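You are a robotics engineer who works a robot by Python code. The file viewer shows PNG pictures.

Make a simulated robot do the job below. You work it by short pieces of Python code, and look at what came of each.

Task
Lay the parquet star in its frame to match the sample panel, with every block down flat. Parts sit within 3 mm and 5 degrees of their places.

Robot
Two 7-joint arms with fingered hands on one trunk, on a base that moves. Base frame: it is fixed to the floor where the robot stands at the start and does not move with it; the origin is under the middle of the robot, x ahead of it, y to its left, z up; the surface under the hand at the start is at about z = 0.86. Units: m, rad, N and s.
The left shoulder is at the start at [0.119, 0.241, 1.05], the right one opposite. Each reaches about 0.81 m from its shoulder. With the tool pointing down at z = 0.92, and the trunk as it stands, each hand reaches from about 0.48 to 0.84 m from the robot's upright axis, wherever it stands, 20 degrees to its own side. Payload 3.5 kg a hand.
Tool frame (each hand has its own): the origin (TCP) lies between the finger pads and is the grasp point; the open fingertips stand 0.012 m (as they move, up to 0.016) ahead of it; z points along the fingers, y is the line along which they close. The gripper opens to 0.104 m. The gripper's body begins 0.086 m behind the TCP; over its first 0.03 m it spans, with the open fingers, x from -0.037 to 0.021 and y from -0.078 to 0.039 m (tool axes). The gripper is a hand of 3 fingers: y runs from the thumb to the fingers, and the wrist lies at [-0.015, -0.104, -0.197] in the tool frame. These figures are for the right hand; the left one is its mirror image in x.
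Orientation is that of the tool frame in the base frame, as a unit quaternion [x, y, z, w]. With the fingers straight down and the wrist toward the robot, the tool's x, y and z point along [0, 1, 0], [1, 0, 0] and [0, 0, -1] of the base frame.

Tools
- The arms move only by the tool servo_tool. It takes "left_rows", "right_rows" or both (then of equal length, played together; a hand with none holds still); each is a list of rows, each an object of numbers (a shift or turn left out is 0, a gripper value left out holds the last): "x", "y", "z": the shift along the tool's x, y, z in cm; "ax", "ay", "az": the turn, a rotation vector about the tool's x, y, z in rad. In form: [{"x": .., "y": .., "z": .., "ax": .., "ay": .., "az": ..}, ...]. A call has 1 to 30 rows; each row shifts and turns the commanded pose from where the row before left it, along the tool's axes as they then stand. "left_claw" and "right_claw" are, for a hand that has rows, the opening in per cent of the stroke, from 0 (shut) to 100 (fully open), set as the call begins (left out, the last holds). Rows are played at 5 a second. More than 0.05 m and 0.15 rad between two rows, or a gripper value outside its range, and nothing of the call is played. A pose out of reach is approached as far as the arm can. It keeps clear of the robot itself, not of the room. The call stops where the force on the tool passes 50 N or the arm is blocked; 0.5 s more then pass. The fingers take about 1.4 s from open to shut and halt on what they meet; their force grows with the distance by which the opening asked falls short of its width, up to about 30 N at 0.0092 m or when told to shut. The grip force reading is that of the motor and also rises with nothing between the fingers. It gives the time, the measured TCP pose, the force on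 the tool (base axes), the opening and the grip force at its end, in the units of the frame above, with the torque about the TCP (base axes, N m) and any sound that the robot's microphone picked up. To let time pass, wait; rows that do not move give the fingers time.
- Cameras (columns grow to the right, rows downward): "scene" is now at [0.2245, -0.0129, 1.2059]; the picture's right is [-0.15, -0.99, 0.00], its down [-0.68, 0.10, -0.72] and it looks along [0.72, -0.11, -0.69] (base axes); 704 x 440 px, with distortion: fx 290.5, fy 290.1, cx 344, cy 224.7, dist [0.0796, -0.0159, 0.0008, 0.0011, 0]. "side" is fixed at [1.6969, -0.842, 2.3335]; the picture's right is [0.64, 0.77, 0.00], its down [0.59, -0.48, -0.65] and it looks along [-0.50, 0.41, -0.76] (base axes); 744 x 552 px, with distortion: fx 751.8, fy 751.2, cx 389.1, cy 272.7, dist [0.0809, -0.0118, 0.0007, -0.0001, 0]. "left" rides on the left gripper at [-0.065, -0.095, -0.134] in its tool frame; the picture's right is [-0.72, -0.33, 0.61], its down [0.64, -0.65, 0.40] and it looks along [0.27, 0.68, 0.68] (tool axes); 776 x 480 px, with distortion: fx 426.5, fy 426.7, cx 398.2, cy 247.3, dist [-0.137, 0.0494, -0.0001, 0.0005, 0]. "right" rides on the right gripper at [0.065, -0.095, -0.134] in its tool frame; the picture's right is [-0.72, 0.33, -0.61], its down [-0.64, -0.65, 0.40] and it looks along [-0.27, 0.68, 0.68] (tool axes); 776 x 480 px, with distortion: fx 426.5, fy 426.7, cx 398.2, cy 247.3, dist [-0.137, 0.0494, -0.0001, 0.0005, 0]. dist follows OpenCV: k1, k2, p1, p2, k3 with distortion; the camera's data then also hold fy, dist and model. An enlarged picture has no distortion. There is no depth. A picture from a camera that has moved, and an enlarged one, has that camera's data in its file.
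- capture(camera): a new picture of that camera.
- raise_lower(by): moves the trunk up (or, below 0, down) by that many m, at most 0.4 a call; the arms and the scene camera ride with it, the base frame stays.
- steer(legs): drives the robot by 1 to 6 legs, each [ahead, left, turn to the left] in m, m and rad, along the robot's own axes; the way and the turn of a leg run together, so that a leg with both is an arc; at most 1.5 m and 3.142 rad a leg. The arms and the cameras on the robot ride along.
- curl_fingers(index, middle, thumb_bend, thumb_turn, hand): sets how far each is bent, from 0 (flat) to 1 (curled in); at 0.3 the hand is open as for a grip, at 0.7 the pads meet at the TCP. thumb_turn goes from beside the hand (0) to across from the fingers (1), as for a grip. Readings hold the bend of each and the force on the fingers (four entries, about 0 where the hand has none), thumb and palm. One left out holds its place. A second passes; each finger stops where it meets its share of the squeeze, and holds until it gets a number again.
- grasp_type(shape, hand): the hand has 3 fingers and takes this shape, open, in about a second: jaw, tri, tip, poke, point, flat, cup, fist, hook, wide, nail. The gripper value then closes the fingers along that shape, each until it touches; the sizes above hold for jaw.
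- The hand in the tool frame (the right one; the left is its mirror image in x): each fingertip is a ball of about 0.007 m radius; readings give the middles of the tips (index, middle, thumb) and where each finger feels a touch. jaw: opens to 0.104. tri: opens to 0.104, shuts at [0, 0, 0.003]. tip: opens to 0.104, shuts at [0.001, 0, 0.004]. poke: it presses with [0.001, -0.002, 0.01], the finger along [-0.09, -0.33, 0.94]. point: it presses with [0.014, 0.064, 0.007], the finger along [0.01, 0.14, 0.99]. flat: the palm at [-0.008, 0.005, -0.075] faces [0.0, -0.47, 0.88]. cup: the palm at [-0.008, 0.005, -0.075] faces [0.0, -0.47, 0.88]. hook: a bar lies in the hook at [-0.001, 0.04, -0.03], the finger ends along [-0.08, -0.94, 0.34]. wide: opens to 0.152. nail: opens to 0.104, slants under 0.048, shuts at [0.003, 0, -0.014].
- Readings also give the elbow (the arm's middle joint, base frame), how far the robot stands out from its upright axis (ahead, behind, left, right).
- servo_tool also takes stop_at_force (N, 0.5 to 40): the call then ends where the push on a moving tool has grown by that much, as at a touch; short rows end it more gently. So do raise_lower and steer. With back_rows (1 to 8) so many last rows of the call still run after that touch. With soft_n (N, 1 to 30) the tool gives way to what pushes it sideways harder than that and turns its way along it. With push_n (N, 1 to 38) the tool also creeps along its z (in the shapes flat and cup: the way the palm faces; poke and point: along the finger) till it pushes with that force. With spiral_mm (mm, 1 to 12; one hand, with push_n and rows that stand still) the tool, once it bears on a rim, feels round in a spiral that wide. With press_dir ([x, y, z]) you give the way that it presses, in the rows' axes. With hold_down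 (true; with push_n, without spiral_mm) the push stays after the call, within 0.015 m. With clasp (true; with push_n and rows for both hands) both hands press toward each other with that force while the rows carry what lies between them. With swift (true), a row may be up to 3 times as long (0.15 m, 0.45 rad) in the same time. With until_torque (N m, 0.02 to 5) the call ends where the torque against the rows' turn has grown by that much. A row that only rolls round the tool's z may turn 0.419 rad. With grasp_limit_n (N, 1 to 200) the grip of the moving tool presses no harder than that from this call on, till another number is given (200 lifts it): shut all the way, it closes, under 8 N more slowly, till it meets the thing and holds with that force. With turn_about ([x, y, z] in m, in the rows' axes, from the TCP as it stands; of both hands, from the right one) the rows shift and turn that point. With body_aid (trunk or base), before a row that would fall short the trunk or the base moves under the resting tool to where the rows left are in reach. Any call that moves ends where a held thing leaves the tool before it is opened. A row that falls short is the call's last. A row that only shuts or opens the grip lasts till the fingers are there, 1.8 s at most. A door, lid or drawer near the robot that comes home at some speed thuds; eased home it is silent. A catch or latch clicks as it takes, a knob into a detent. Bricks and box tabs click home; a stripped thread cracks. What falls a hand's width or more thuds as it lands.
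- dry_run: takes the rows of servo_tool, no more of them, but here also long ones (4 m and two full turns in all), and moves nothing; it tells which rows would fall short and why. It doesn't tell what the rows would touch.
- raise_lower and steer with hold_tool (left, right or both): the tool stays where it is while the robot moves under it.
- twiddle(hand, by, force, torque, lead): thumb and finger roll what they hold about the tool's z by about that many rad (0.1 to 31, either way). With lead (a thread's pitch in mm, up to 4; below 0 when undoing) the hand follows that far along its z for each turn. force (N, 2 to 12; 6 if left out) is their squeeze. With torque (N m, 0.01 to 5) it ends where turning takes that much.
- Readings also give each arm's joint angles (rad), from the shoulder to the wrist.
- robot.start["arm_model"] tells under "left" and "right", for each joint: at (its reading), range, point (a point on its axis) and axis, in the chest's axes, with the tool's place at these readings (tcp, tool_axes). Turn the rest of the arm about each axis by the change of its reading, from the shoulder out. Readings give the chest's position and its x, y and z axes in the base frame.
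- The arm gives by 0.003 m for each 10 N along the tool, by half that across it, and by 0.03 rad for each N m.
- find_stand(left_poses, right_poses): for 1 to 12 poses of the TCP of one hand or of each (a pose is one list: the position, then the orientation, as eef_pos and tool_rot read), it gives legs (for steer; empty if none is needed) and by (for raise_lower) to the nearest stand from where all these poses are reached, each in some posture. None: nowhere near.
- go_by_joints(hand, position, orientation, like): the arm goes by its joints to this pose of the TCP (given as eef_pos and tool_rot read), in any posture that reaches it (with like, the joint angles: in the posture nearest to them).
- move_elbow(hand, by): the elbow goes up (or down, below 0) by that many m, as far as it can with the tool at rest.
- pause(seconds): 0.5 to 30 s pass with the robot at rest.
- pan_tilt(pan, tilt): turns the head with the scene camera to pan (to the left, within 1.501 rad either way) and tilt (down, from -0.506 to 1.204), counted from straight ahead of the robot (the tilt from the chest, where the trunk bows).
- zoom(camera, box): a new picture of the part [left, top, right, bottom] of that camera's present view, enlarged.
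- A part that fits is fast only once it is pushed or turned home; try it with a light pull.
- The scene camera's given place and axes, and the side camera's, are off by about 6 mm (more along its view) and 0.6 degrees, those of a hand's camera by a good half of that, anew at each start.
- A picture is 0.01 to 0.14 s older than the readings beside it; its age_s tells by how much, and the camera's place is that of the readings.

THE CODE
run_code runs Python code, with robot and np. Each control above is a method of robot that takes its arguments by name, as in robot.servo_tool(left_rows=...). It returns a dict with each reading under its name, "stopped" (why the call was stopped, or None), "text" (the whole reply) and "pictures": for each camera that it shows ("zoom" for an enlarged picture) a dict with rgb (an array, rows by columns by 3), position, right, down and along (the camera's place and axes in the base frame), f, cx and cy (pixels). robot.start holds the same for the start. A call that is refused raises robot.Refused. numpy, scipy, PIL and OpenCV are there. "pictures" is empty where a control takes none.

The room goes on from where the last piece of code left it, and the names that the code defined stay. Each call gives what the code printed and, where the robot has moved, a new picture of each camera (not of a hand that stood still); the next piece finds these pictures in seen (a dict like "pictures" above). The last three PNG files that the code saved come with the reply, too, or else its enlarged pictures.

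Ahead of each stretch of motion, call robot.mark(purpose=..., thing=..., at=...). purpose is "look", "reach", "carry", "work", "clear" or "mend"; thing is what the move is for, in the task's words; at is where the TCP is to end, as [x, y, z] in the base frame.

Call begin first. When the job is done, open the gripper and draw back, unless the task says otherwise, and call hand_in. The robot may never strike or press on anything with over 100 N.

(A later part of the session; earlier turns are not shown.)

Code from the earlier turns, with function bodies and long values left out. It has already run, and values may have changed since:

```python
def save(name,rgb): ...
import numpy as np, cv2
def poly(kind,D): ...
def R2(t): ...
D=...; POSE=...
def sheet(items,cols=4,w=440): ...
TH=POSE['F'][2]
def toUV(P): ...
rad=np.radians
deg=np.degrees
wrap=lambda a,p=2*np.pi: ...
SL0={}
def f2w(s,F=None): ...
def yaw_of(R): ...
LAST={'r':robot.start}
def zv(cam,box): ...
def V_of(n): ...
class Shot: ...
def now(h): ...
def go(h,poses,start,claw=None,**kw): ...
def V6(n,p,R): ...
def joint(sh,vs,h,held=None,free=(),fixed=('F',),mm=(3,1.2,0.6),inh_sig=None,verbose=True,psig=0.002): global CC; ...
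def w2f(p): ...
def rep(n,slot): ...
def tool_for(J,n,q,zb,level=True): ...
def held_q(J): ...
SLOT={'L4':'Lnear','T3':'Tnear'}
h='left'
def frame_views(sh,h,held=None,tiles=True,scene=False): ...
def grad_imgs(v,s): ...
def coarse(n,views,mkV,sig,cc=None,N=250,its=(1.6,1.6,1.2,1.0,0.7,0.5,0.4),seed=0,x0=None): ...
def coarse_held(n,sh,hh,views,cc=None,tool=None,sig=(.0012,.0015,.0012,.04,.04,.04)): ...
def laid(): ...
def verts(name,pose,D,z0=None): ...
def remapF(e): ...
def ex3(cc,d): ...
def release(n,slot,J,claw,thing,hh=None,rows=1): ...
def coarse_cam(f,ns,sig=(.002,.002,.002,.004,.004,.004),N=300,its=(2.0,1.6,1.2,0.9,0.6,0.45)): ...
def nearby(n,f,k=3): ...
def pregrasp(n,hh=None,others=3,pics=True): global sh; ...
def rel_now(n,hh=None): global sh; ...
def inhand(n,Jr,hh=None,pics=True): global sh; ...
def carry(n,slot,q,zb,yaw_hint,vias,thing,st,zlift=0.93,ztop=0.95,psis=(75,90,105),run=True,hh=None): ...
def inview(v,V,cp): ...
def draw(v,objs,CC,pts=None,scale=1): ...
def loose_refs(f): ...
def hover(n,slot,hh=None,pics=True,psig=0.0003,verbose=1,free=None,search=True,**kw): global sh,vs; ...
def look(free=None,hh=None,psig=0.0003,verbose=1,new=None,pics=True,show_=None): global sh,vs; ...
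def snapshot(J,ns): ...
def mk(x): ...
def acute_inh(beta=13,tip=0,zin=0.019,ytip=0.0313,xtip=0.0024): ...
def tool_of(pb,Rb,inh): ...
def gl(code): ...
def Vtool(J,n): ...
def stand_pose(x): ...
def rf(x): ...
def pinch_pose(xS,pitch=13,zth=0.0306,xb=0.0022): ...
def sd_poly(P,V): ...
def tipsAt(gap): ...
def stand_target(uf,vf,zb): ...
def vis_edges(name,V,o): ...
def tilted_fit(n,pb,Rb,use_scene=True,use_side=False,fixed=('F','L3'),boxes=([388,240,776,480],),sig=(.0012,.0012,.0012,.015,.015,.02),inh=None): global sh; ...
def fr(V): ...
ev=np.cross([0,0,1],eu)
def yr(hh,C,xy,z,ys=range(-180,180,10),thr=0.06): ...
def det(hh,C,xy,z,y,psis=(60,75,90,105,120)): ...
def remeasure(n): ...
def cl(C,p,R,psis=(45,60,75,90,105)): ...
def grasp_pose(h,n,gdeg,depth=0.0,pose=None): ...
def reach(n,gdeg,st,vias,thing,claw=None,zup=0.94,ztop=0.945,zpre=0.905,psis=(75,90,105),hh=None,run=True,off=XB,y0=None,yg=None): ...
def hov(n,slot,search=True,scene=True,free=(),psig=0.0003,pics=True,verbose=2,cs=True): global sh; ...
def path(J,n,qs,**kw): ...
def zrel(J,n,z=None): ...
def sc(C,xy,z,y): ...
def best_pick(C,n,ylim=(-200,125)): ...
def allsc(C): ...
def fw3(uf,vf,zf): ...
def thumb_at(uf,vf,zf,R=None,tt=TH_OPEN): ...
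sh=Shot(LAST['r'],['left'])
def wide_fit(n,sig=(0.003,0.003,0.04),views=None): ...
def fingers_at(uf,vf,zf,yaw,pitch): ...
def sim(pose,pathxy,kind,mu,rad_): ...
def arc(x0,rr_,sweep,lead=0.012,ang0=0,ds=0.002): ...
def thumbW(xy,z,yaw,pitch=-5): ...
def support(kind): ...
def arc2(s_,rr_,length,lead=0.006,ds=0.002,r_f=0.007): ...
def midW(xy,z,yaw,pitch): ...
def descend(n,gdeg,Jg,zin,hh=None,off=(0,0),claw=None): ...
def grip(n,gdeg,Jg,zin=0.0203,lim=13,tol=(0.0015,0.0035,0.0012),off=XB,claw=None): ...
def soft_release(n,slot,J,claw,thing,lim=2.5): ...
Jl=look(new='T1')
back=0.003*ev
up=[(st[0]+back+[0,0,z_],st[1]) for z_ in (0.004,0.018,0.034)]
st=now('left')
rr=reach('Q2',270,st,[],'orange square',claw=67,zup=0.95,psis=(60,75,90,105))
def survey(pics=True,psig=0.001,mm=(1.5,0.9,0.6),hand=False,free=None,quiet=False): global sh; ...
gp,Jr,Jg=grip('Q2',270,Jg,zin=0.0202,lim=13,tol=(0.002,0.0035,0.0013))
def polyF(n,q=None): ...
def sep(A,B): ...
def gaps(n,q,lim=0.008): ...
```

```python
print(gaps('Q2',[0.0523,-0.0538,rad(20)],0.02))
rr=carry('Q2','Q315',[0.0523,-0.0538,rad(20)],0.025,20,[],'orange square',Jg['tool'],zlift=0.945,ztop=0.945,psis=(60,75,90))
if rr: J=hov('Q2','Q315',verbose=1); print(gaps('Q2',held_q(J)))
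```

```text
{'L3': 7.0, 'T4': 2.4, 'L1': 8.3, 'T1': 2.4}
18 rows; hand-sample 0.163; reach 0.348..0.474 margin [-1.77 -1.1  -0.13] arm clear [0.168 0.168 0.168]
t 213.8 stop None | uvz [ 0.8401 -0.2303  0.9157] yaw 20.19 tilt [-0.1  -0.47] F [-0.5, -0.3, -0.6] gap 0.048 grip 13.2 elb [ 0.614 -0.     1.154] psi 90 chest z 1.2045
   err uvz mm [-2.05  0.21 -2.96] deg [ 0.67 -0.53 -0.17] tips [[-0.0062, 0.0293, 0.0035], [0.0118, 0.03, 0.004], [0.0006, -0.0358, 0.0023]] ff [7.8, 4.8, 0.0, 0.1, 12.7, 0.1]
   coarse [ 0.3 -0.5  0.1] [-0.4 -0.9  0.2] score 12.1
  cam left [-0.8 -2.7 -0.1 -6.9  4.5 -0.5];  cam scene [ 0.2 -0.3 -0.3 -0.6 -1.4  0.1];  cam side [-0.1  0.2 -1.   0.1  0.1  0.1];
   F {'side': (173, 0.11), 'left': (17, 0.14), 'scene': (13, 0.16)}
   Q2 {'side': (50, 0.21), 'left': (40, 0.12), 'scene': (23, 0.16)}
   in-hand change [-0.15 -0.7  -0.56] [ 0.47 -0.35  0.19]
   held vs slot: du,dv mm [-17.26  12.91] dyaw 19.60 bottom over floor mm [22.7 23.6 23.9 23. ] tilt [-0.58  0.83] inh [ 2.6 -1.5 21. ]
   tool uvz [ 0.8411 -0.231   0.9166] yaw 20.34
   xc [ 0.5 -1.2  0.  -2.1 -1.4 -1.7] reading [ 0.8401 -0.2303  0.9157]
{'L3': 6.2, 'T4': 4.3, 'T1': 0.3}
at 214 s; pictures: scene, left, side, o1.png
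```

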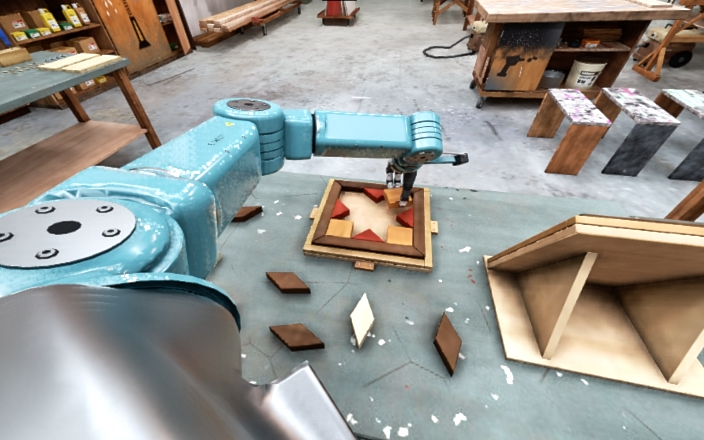

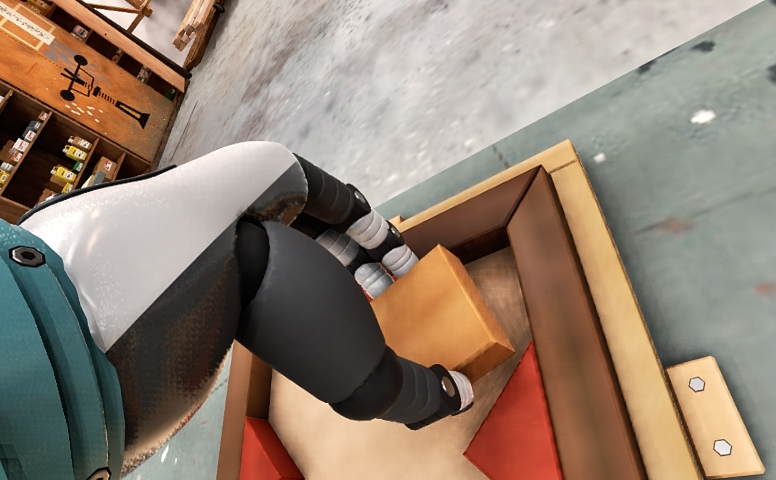

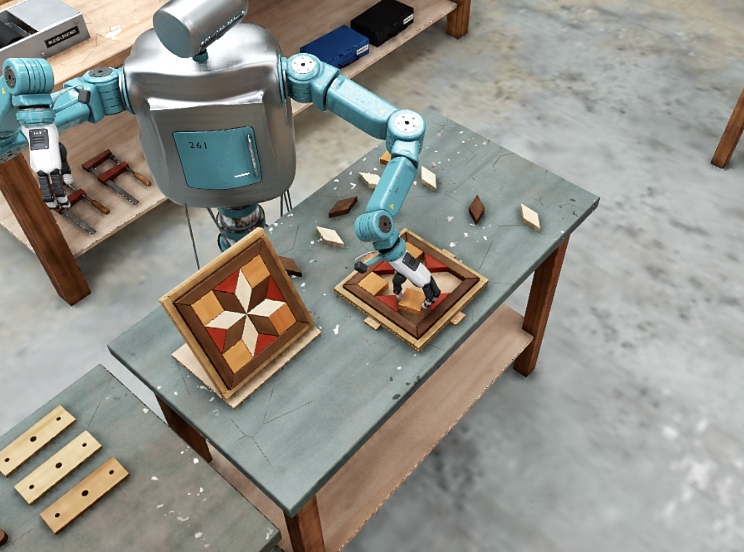

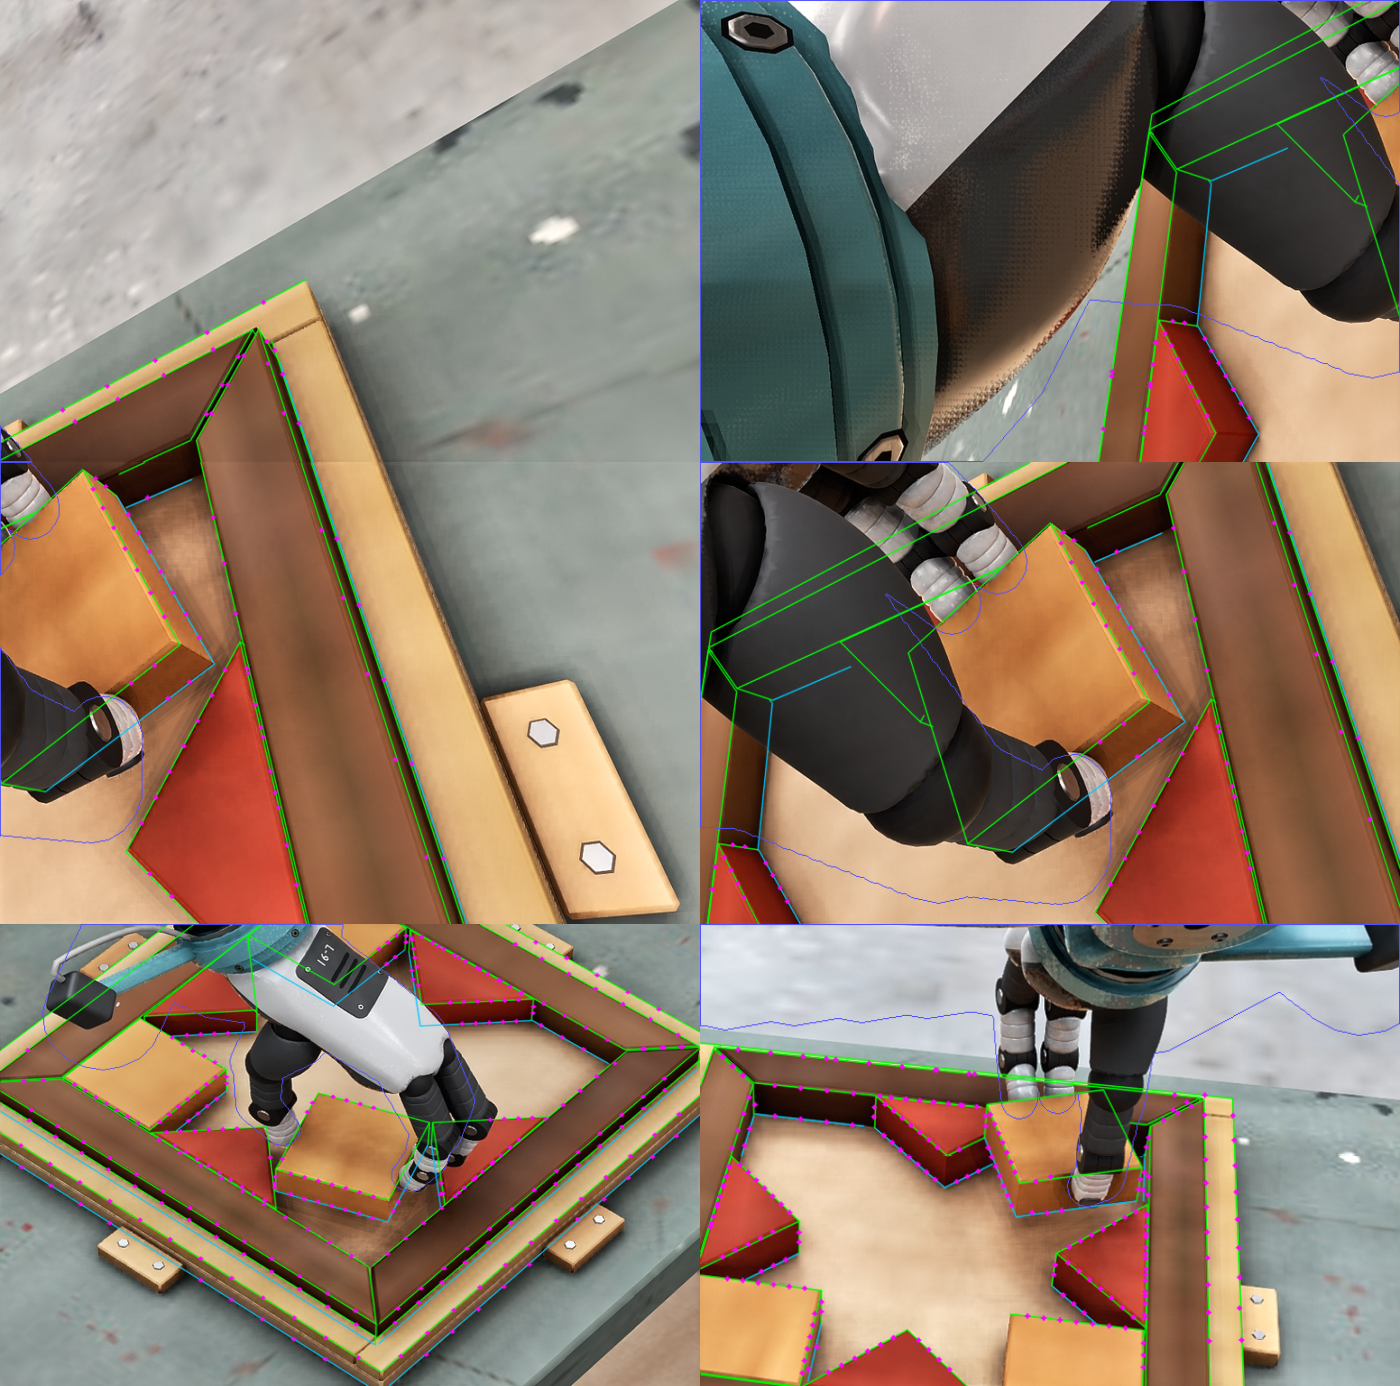

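```python
import inspect
J=hov('Q2','Q315',search=False)
print(held_q(J), zrel(J,'Q2'))
for q in [(0.0523,-0.0538,np.radians(20)),(0.055,-0.0526,np.radians(8)),(0.058,-0.0562,0),(0.064,-0.064,0),(0.0687,-0.0687,0)]:
    print(q, gaps('Q2',q))
print(fr(V_of('T4'))); print(fr(V_of('T1')))
```

```text
cam left [-0.6 -2.6 -0.  -6.7  3.4 -0.6];  cam scene [ 0.3 -0.2 -0.3 -0.4 -1.6  0.1];  cam side [-0.2  0.2 -1.   0.1  0.1  0.1];
   F {'side': (173, 0.1), 'left': (17, 0.11), 'scene': (16, 0.24)}
   L4 {'side': (9, 0.75)}
   T3 {'side': (8, 0.08), 'scene': (10, 0.08)}
   L2 {'side': (55, 0.07), 'left': (6, 0.27), 'scene': (13, 0.13)}
   L3 {'side': (60, 0.31), 'left': (31, 0.39), 'scene': (24, 0.11)}
   T4 {'side': (31, 0.38), 'scene': (27, 0.07)}
   Q4 {'side': (49, 0.23), 'scene': (10, 0.02)}
   Q3 {'side': (17, 0.12), 'scene': (17, 0.17)}
   L1 {'side': (61, 0.19), 'left': (9, 0.13), 'scene': (25, 0.08)}
   T2 {'side': (62, 0.24), 'left': (34, 0.04), 'scene': (22, 0.23)}
   T1 {'side': (36, 0.66), 'left': (28, 0.11), 'scene': (29, 0.23)}
   Q2 {'side': (50, 0.21), 'left': (40, 0.13), 'scene': (23, 0.15)}
   in-hand change [-0.04 -0.11 -0.13] [ 0.2  -0.08 -0.02]
   held vs slot: du,dv mm [-17.29  12.86] dyaw 19.64 bottom over floor mm [22.8 23.7 23.9 22.9] tilt [-0.45  0.92] inh [ 2.6 -1.6 20.8]
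   tool uvz [ 0.8412 -0.231   0.9165] yaw 20.36
   xc [ 0.7 -1.3  0.2 -2.9 -2.1 -2. ] reading [ 0.8401 -0.2303  0.9157]
[ 0.0503 -0.0547  1.9135] 0.012593001183458852
(0.0523, -0.0538, np.float64(0.3490658503988659)) {'L3': 7.0, 'T4': 2.4, 'T1': 2.4}
(0.055, -0.0526, np.float64(0.13962634015954636)) {'T4': -2.3, 'T1': 3.2}
(0.058, -0.0562, 0) {'T4': -2.2, 'T1': 2.4}
(0.064, -0.064, 0) {'L3': 4.4, 'T4': -0.9, 'L1': 4.4, 'T1': 1.1}
(0.0687, -0.0687, 0) {'L3': -0.3, 'T4': -0.9, 'L1': -0.3, 'T1': 2.3}
[[ 95.6827  35.486   18.1996]
 [ 57.0898  -3.3479  18.1996]
 [ 95.9237 -41.9409  18.1996]
 [ 95.6827  35.486    0.    ]
 [ 57.0898  -3.3479   0.    ]
 [ 95.9237 -41.9409   0.    ]]
[[ 38.7318 -95.5173  18.1996]
 [ -0.1883 -57.0114  18.1996]
 [-38.6943 -95.9315  18.1996]
 [ 38.7318 -95.5173   0.    ]
 [ -0.1883 -57.0114   0.    ]
 [-38.6943 -95.9315   0.    ]]
at 214 s; pictures: o1.png
```

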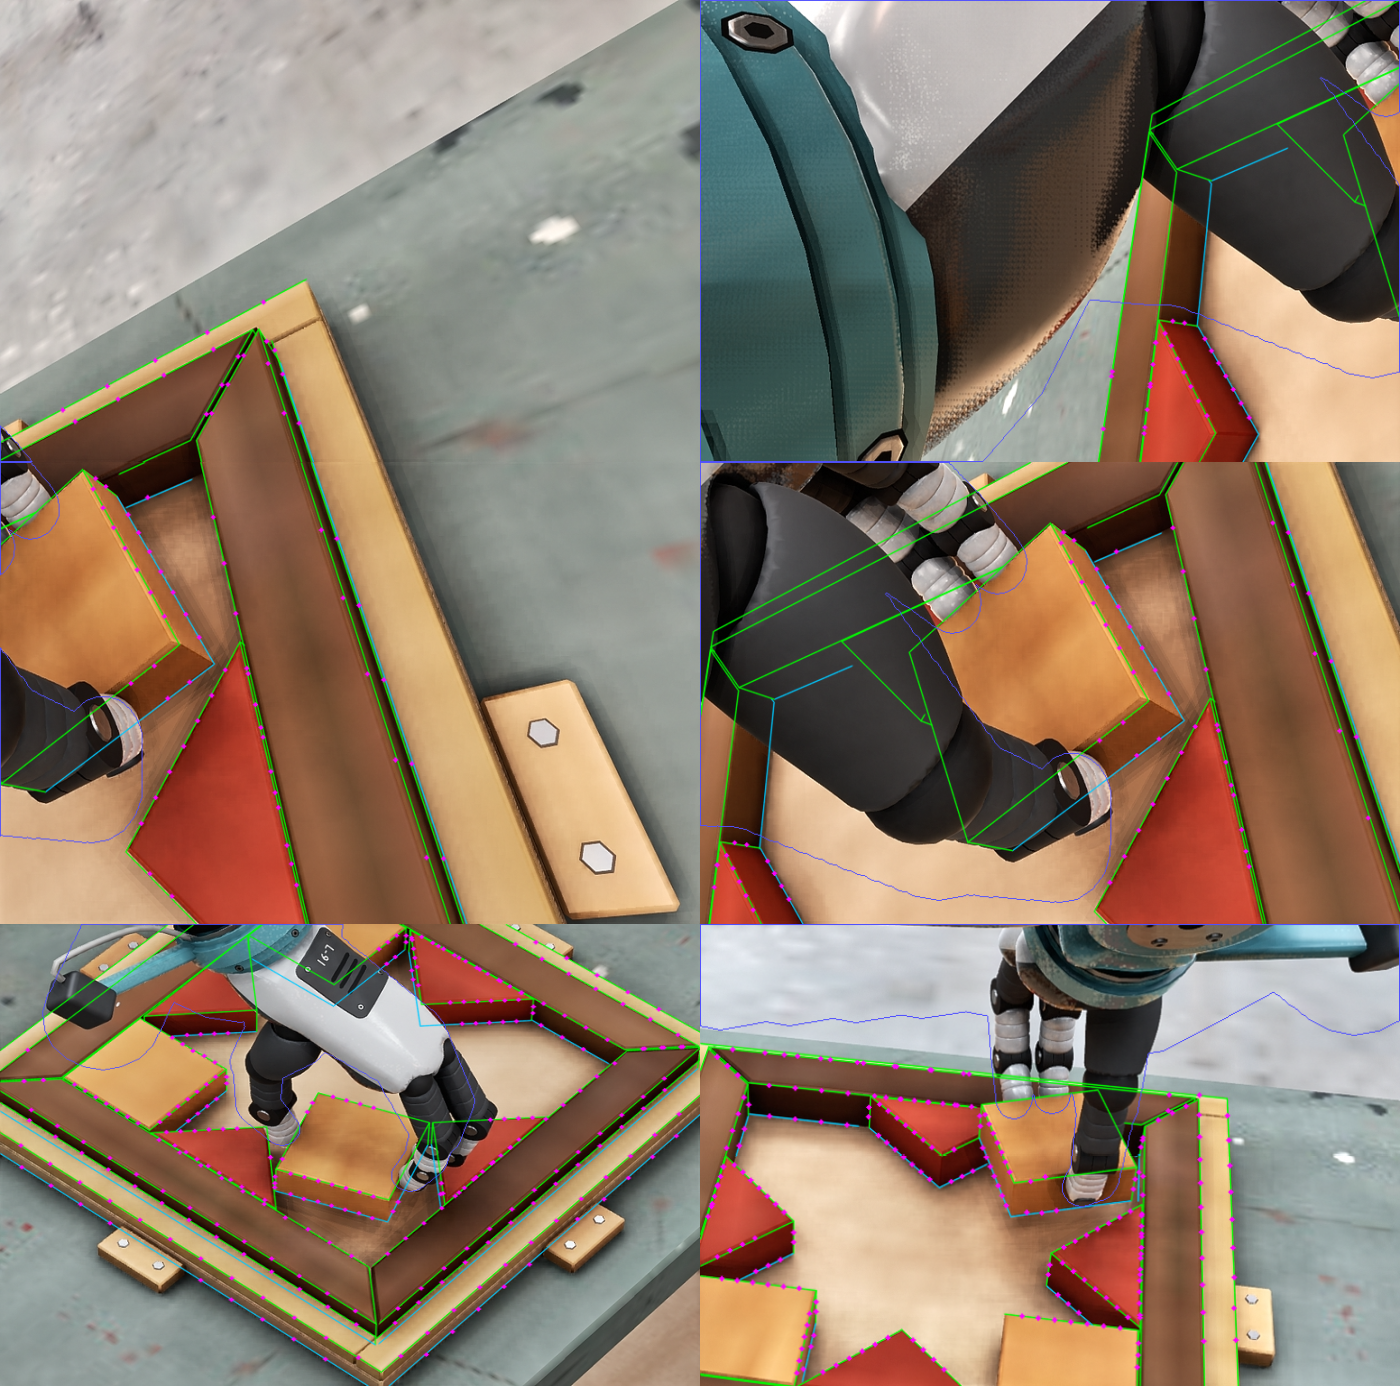

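```python
r_=np.radians
zb=zrel(J,'Q2')
tp=tool_for(J,'Q2',[0.0687,-0.0687,r_(90)],zb)
print('yaw of last pose',deg(wrap(yaw_of(tp[1])-TH)),toUV(tp[0])[0])
robot.mark(purpose='carry',thing='orange square',at=[float(x) for x in tp[0]])
rr=path(J,'Q2',[(0.0523,-0.0538,r_(110),0.0228),(0.0523,-0.0538,r_(110),zb),(0.055,-0.0526,r_(98),zb),(0.058,-0.0562,r_(90),zb)],stop_at_force=4)
J=hov('Q2','Q315',search=False,free=['T4'],psig=0.002)
print(held_q(J)); rep(['T4']) if 'rep' in globals() else None
```

```text
yaw of last pose 0.731860367611519 [ 0.8589 -0.2461  0.9057]
Traceback (most recent call last):
  File "code159", line 6, in <module>
    rr=path(J,'Q2',[(0.0523,-0.0538,r_(110),0.0228),(0.0523,-0.0538,r_(110),zb),(0.055,-0.0526,r_(98),zb),(0.058,-0.0562,r_(90),zb)],stop_at_force=4)
  File "code110", line 3, in path
    poses=[tool_for(J,n,q[:3],q[3]) for q in qs]; return go(h,poses,J['tool'],**kw)
                                                         ~~^^^^^^^^^^^^^^^^^^^^^^^^
  File "code25", line 13, in go
    rr=robot.servo_tool(**a,**kw); LAST['r']=rr
Refused: row 3 steps farther than a row can; nothing moved
at 214 s; pictures: scene, side
```

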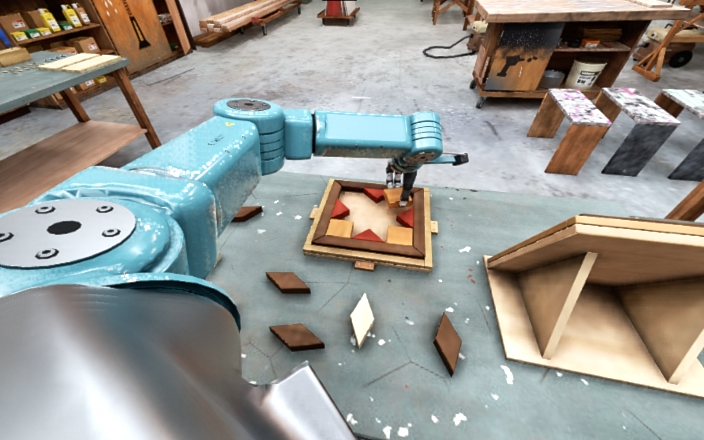

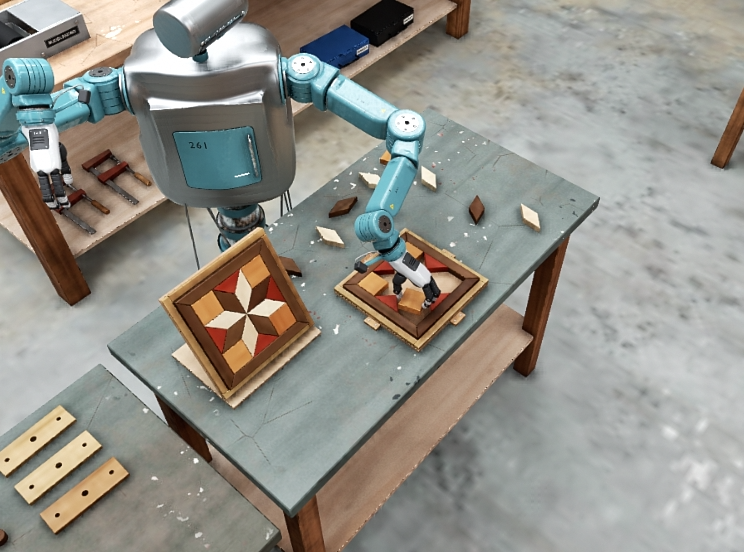

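```python
def path2(J,n,qs,dmax=0.008,amax=0.1,**kw):
    q0=np.r_[held_q(J),qs[0][3]]; out=[np.array(qs[0],float)]
    for q in qs[1:]:
        q=np.array(q,float); a=out[-1]; d=q-a
        k=int(np.ceil(max(np.linalg.norm(d[[0,1,3]])/dmax,abs(d[2])/amax,1e-6)))
        out+= [a+d*(i+1)/k for i in range(k)]
    return path(J,n,[tuple(o) for o in out],**kw)
robot.mark(purpose='carry',thing='orange square',at=[float(x) for x in tp[0]])
rr=path2(J,'Q2',[(0.0523,-0.0538,r_(110),0.0228),(0.0523,-0.0538,r_(110),zb),(0.055,-0.0526,r_(98),zb),(0.058,-0.0562,r_(90),zb)],stop_at_force=4)
J=hov('Q2','Q315',search=False,free=['T4'],psig=0.002)
print(held_q(J)); print(fr(V_of('T4'))[:3])
```

```text
t 215.9 stop None | uvz [ 0.8483 -0.234   0.905 ] yaw 0.38 tilt [0.21 0.43] F [-0.8, -0.8, 1.0] gap 0.0479 grip 12.6 elb [0.613 0.021 1.157] psi 87 chest z 1.2037
   err uvz mm [ 0.11 -0.37 -0.65] deg [-0.06 -0.2  -0.35] tips [[-0.0062, 0.0293, 0.0035], [0.0118, 0.03, 0.004], [0.0001, -0.0363, 0.0031]] ff [8.1, 4.8, 0.0, 0.1, 13.3, 0.0]
  cam left [-1.4 -0.4  0.  -4.2  2.1  0.3];  cam scene [ 0.2 -0.1 -0.5 -0.4 -1.8 -0. ];  cam side [-0.1  0.1 -0.6  0.   0.1  0.1];
   F {'side': (172, 0.11), 'left': (24, 0.06), 'scene': (17, 0.5)}
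   L4 {'side': (14, 0.6)}
   T3 {'side': (16, 0.15), 'scene': (12, 0.05)}
   L2 {'side': (47, 0.07), 'left': (9, 0.1), 'scene': (13, 0.13)}
   L3 {'side': (58, 0.38), 'left': (16, 0.37), 'scene': (22, 0.05)}
   Q4 {'side': (60, 0.21), 'scene': (11, 0.03)}
   Q3 {'side': (8, 0.14), 'scene': (17, 0.08)}
   L1 {'side': (52, 0.27), 'left': (7, 0.11), 'scene': (28, 0.08)}
   T2 {'side': (71, 0.16), 'scene': (22, 0.18)}
   T1 {'side': (41, 0.5), 'left': (33, 0.1), 'scene': (29, 0.19)}
   T4 {'side': (13, 0.18), 'scene': (16, 0.17)}
   Q2 {'side': (41, 0.11), 'left': (40, 0.11), 'scene': (13, 0.1)}
   in-hand change [-0.84  0.    0.03] [ 0.78 -0.29 -1.39]
   held vs slot: du,dv mm [-9.47 11.11] dyaw 1.14 bottom over floor mm [12.7 13.  12.2 11.9] tilt [0.83 0.37] inh [ 1.8 -1.6 20.9]
   tool uvz [ 0.8483 -0.233   0.9056] yaw 0.47
   xc [-1.5  0.6  0.8  1.5  1.3  2.3] reading [ 0.8483 -0.234   0.905 ]
[ 0.0581 -0.0565  1.5907]
[[ 94.367   35.4163  18.1996]
 [ 56.7872  -4.3989  18.1996]
 [ 96.6023 -41.9787  18.1996]]
at 216 s; pictures: scene, left, side, o1.png
```

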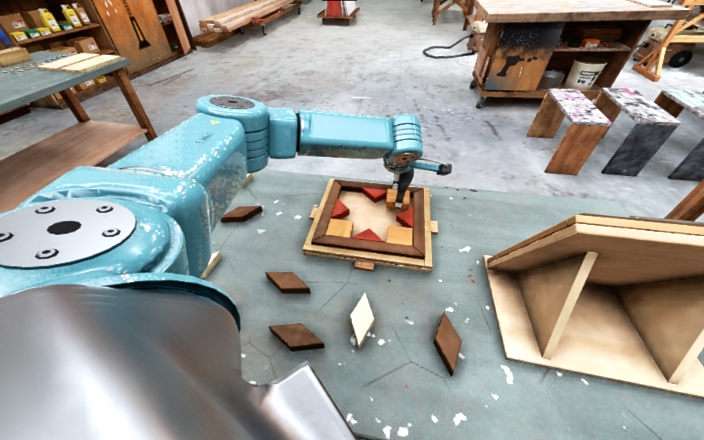

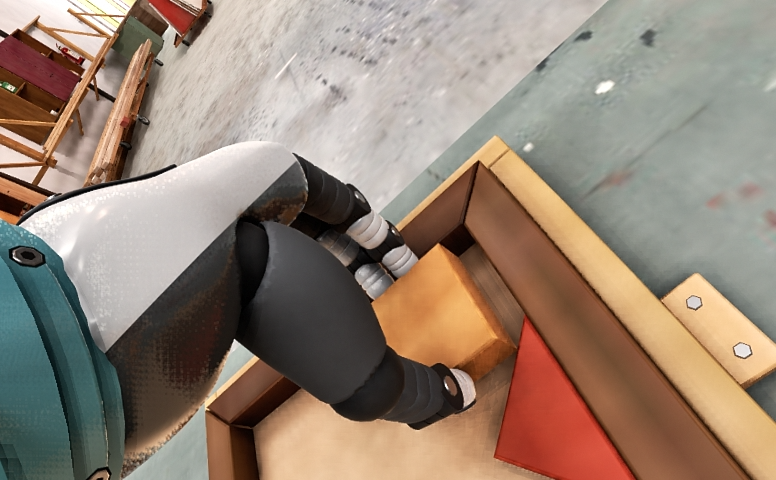

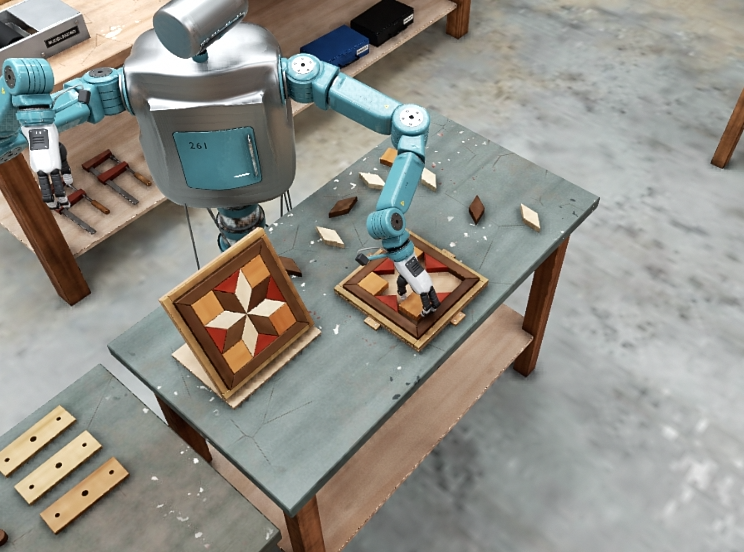

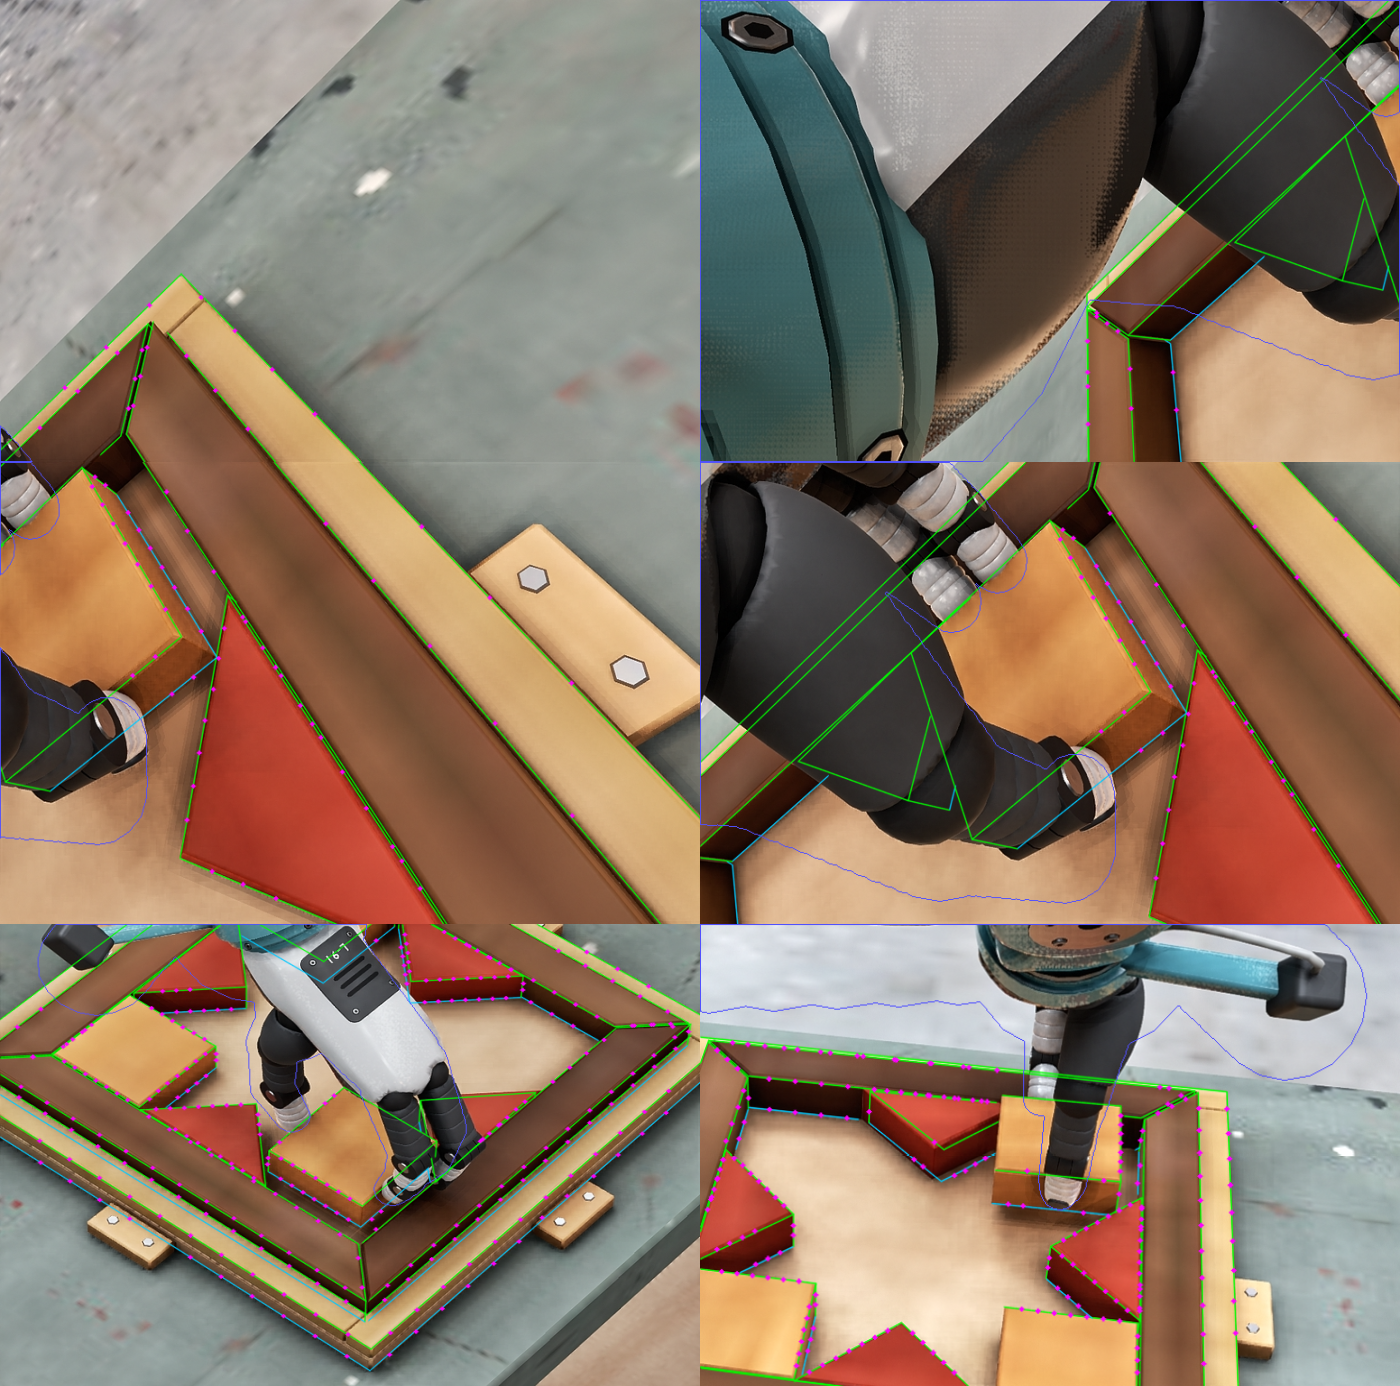

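```python
POSE['T4'][:2]+=np.array([0.0,0.003])@R2(TH).T
print(fr(V_of('T4'))[:3])
wide_fit('T4',(0.0015,0.002,0.02))
J=hov('Q2','Q315',search=False,free=['T4'],psig=0.001,verbose=1)
print(held_q(J)); print(fr(V_of('T4'))[:3]); print(gaps('Q2',held_q(J)))
save('o2.png',zv('scene',V_of('T4')) if False else sheet(J['ims'][-2:],2,900))
```

```text
[[ 94.3699  38.4163  18.1996]
 [ 56.7901  -1.3989  18.1996]
 [ 96.6052 -38.9787  18.1996]]
   wide fit [0.9 0.9] -1.9 score 40.4
  cam left [-1.4 -0.4  0.  -4.1  2.   0.3];  cam scene [ 0.1 -0.  -0.4 -0.2 -1.6 -0.2];  cam side [-0.1  0.1 -0.6  0.   0.1  0.1];
   F {'side': (172, 0.11), 'left': (24, 0.07), 'scene': (17, 0.49)}
   Q2 {'side': (41, 0.09), 'left': (40, 0.13), 'scene': (13, 0.13)}
   in-hand change [-0.02 -0.08  0.01] [ 0.23 -0.04 -0.04]
   held vs slot: du,dv mm [-9.55 11.11] dyaw 1.18 bottom over floor mm [12.8 13.1 12.1 11.7] tilt [1.05 0.41] inh [ 1.7 -1.7 20.9]
   tool uvz [ 0.8483 -0.233   0.9056] yaw 0.47
   xc [-1.5  1.1  0.4  3.9  1.9  1.9] reading [ 0.8483 -0.234   0.905 ]
[ 0.0581 -0.0565  1.5914]
[[ 95.8023  38.8542  18.1996]
 [ 57.2286   0.0011  18.1996]
 [ 96.0817 -38.5725  18.1996]]
{'T4': 0.4, 'T1': 2.3}
at 216 s; pictures: o1.png, o2.png
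```

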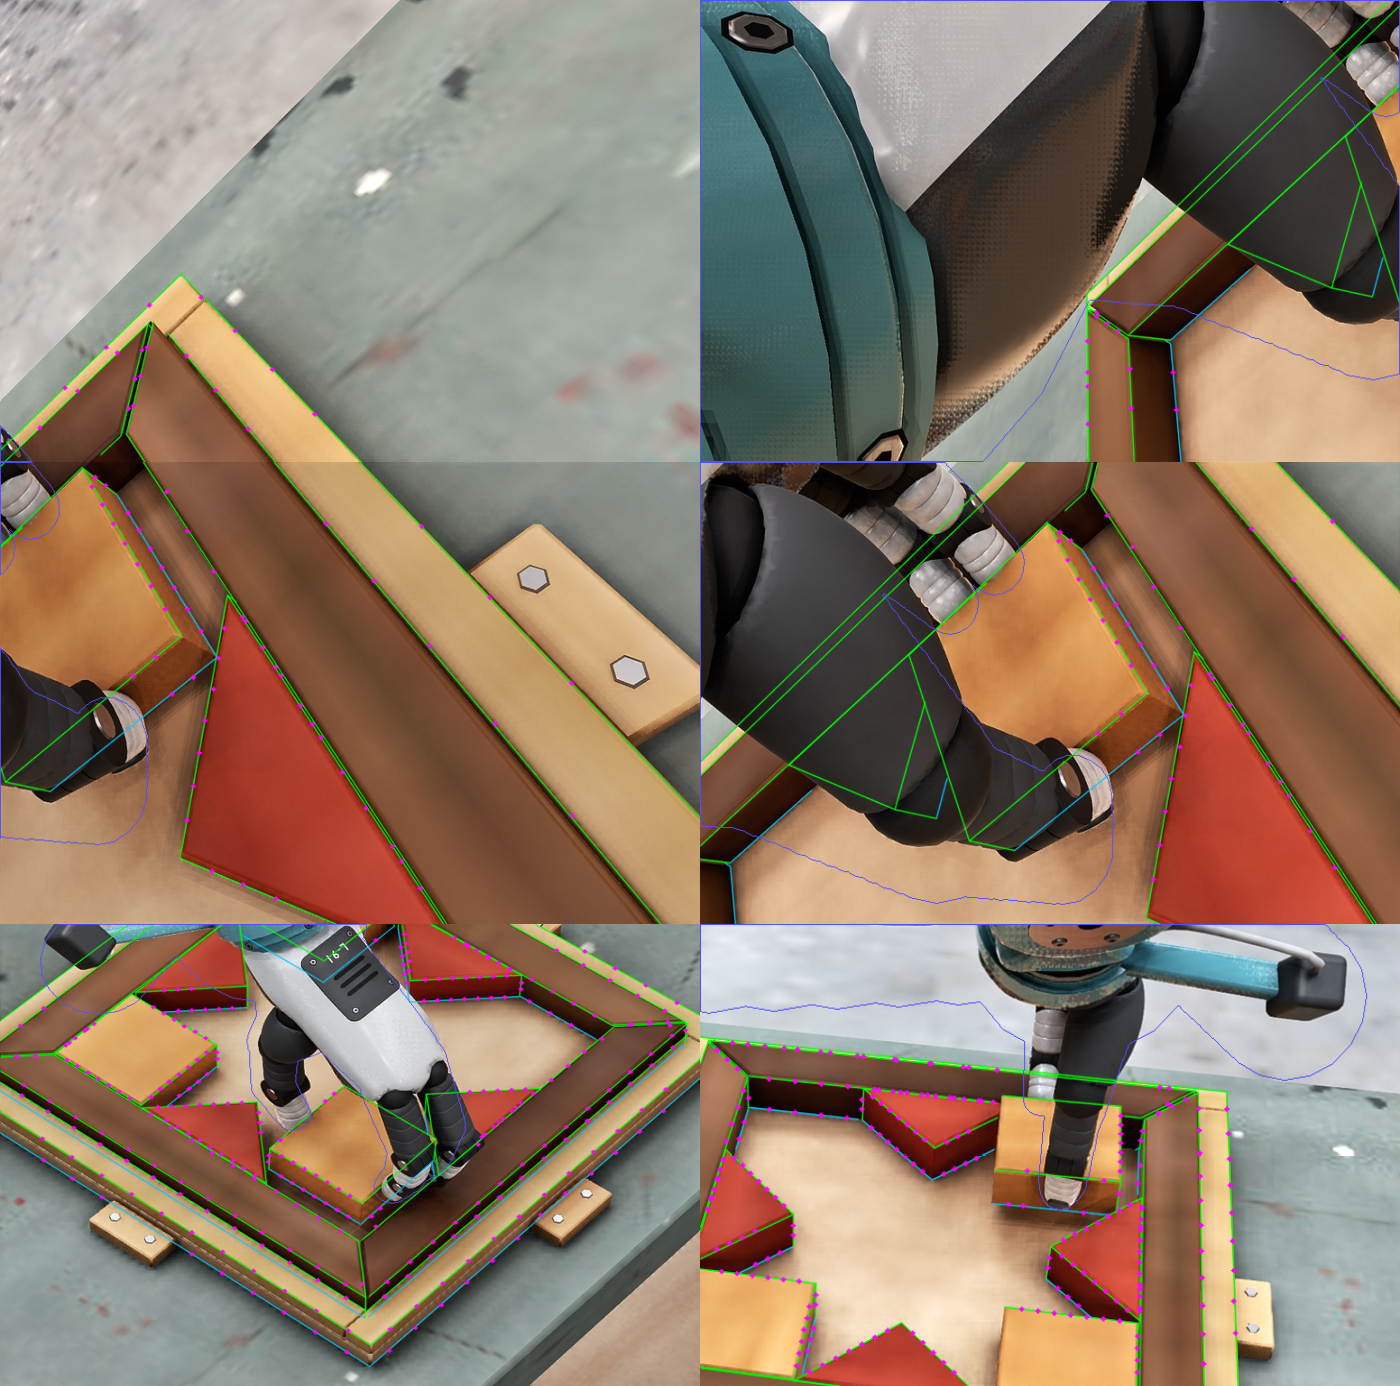

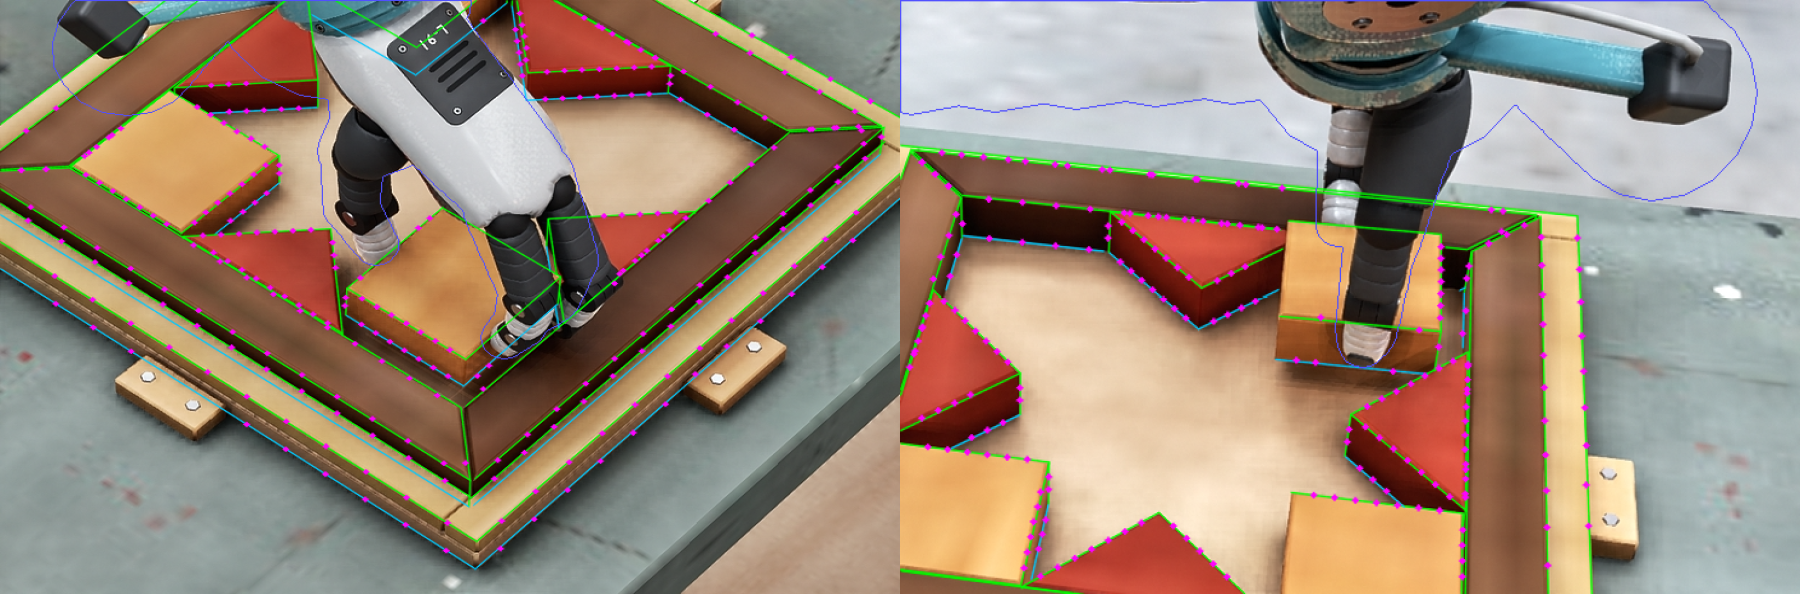

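```python
zb=zrel(J,'Q2')
tp=tool_for(J,'Q2',[0.0686,-0.0686,r_(90)],zb)
robot.mark(purpose='carry',thing='orange square',at=[float(x) for x in tp[0]])
rr=path2(J,'Q2',[(0.0612,-0.0608,r_(90.5),zb),(0.0650,-0.0650,r_(90),zb),(0.0686,-0.0686,r_(90),zb)],stop_at_force=3.5)
J=hov('Q2','Q315',search=False,verbose=1)
print(held_q(J)); print(gaps('Q2',held_q(J)))
```

```text
t 217.0 stop None | uvz [ 0.857  -0.2442  0.9057] yaw -0.58 tilt [-0.76  0.69] F [-0.1, -0.1, 0.4] gap 0.048 grip 13.4 elb [0.618 0.01  1.155] psi 87 chest z 1.2037
   err uvz mm [-1.44  1.12 -0.03] deg [-0.13 -0.18  0.13] tips [[-0.0062, 0.0293, 0.0035], [0.0111, 0.0289, 0.0049], [0.0001, -0.0363, 0.0031]] ff [7.5, 5.2, 0.0, 0.0, 13.0, 0.0]
  cam left [ 0.5 -1.6  0.7 -5.   2.6  1.2];  cam scene [-0.4  0.2  0.3  0.1 -0.6 -0. ];  cam side [-0.1  0.1 -0.7  0.   0.1  0.1];
   F {'side': (172, 0.12), 'left': (25, 0.04), 'scene': (17, 0.65)}
   Q2 {'side': (24, 0.08), 'left': (22, 0.07), 'scene': (13, 0.18)}
   in-hand change [ 0.51 -0.46 -0.11] [0.47 1.34 0.6 ]
   held vs slot: du,dv mm [-0.43 -0.38] dyaw -0.39 bottom over floor mm [12.9 11.7 11.1 12.2] tilt [ 0.62 -1.24] inh [ 2.3 -2.2 20.8]
   tool uvz [ 0.8576 -0.2451  0.905 ] yaw -0.51
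   xc [ 1.6 -0.4  1.3  1.8 -1.9  0.1] reading [ 0.857  -0.2442  0.9057]
[ 0.0672 -0.068   1.5641]
{'L3': 0.3, 'T4': 2.2, 'L1': 1.0, 'T1': 0.6}
at 217 s; pictures: scene, left, side, o1.png
```

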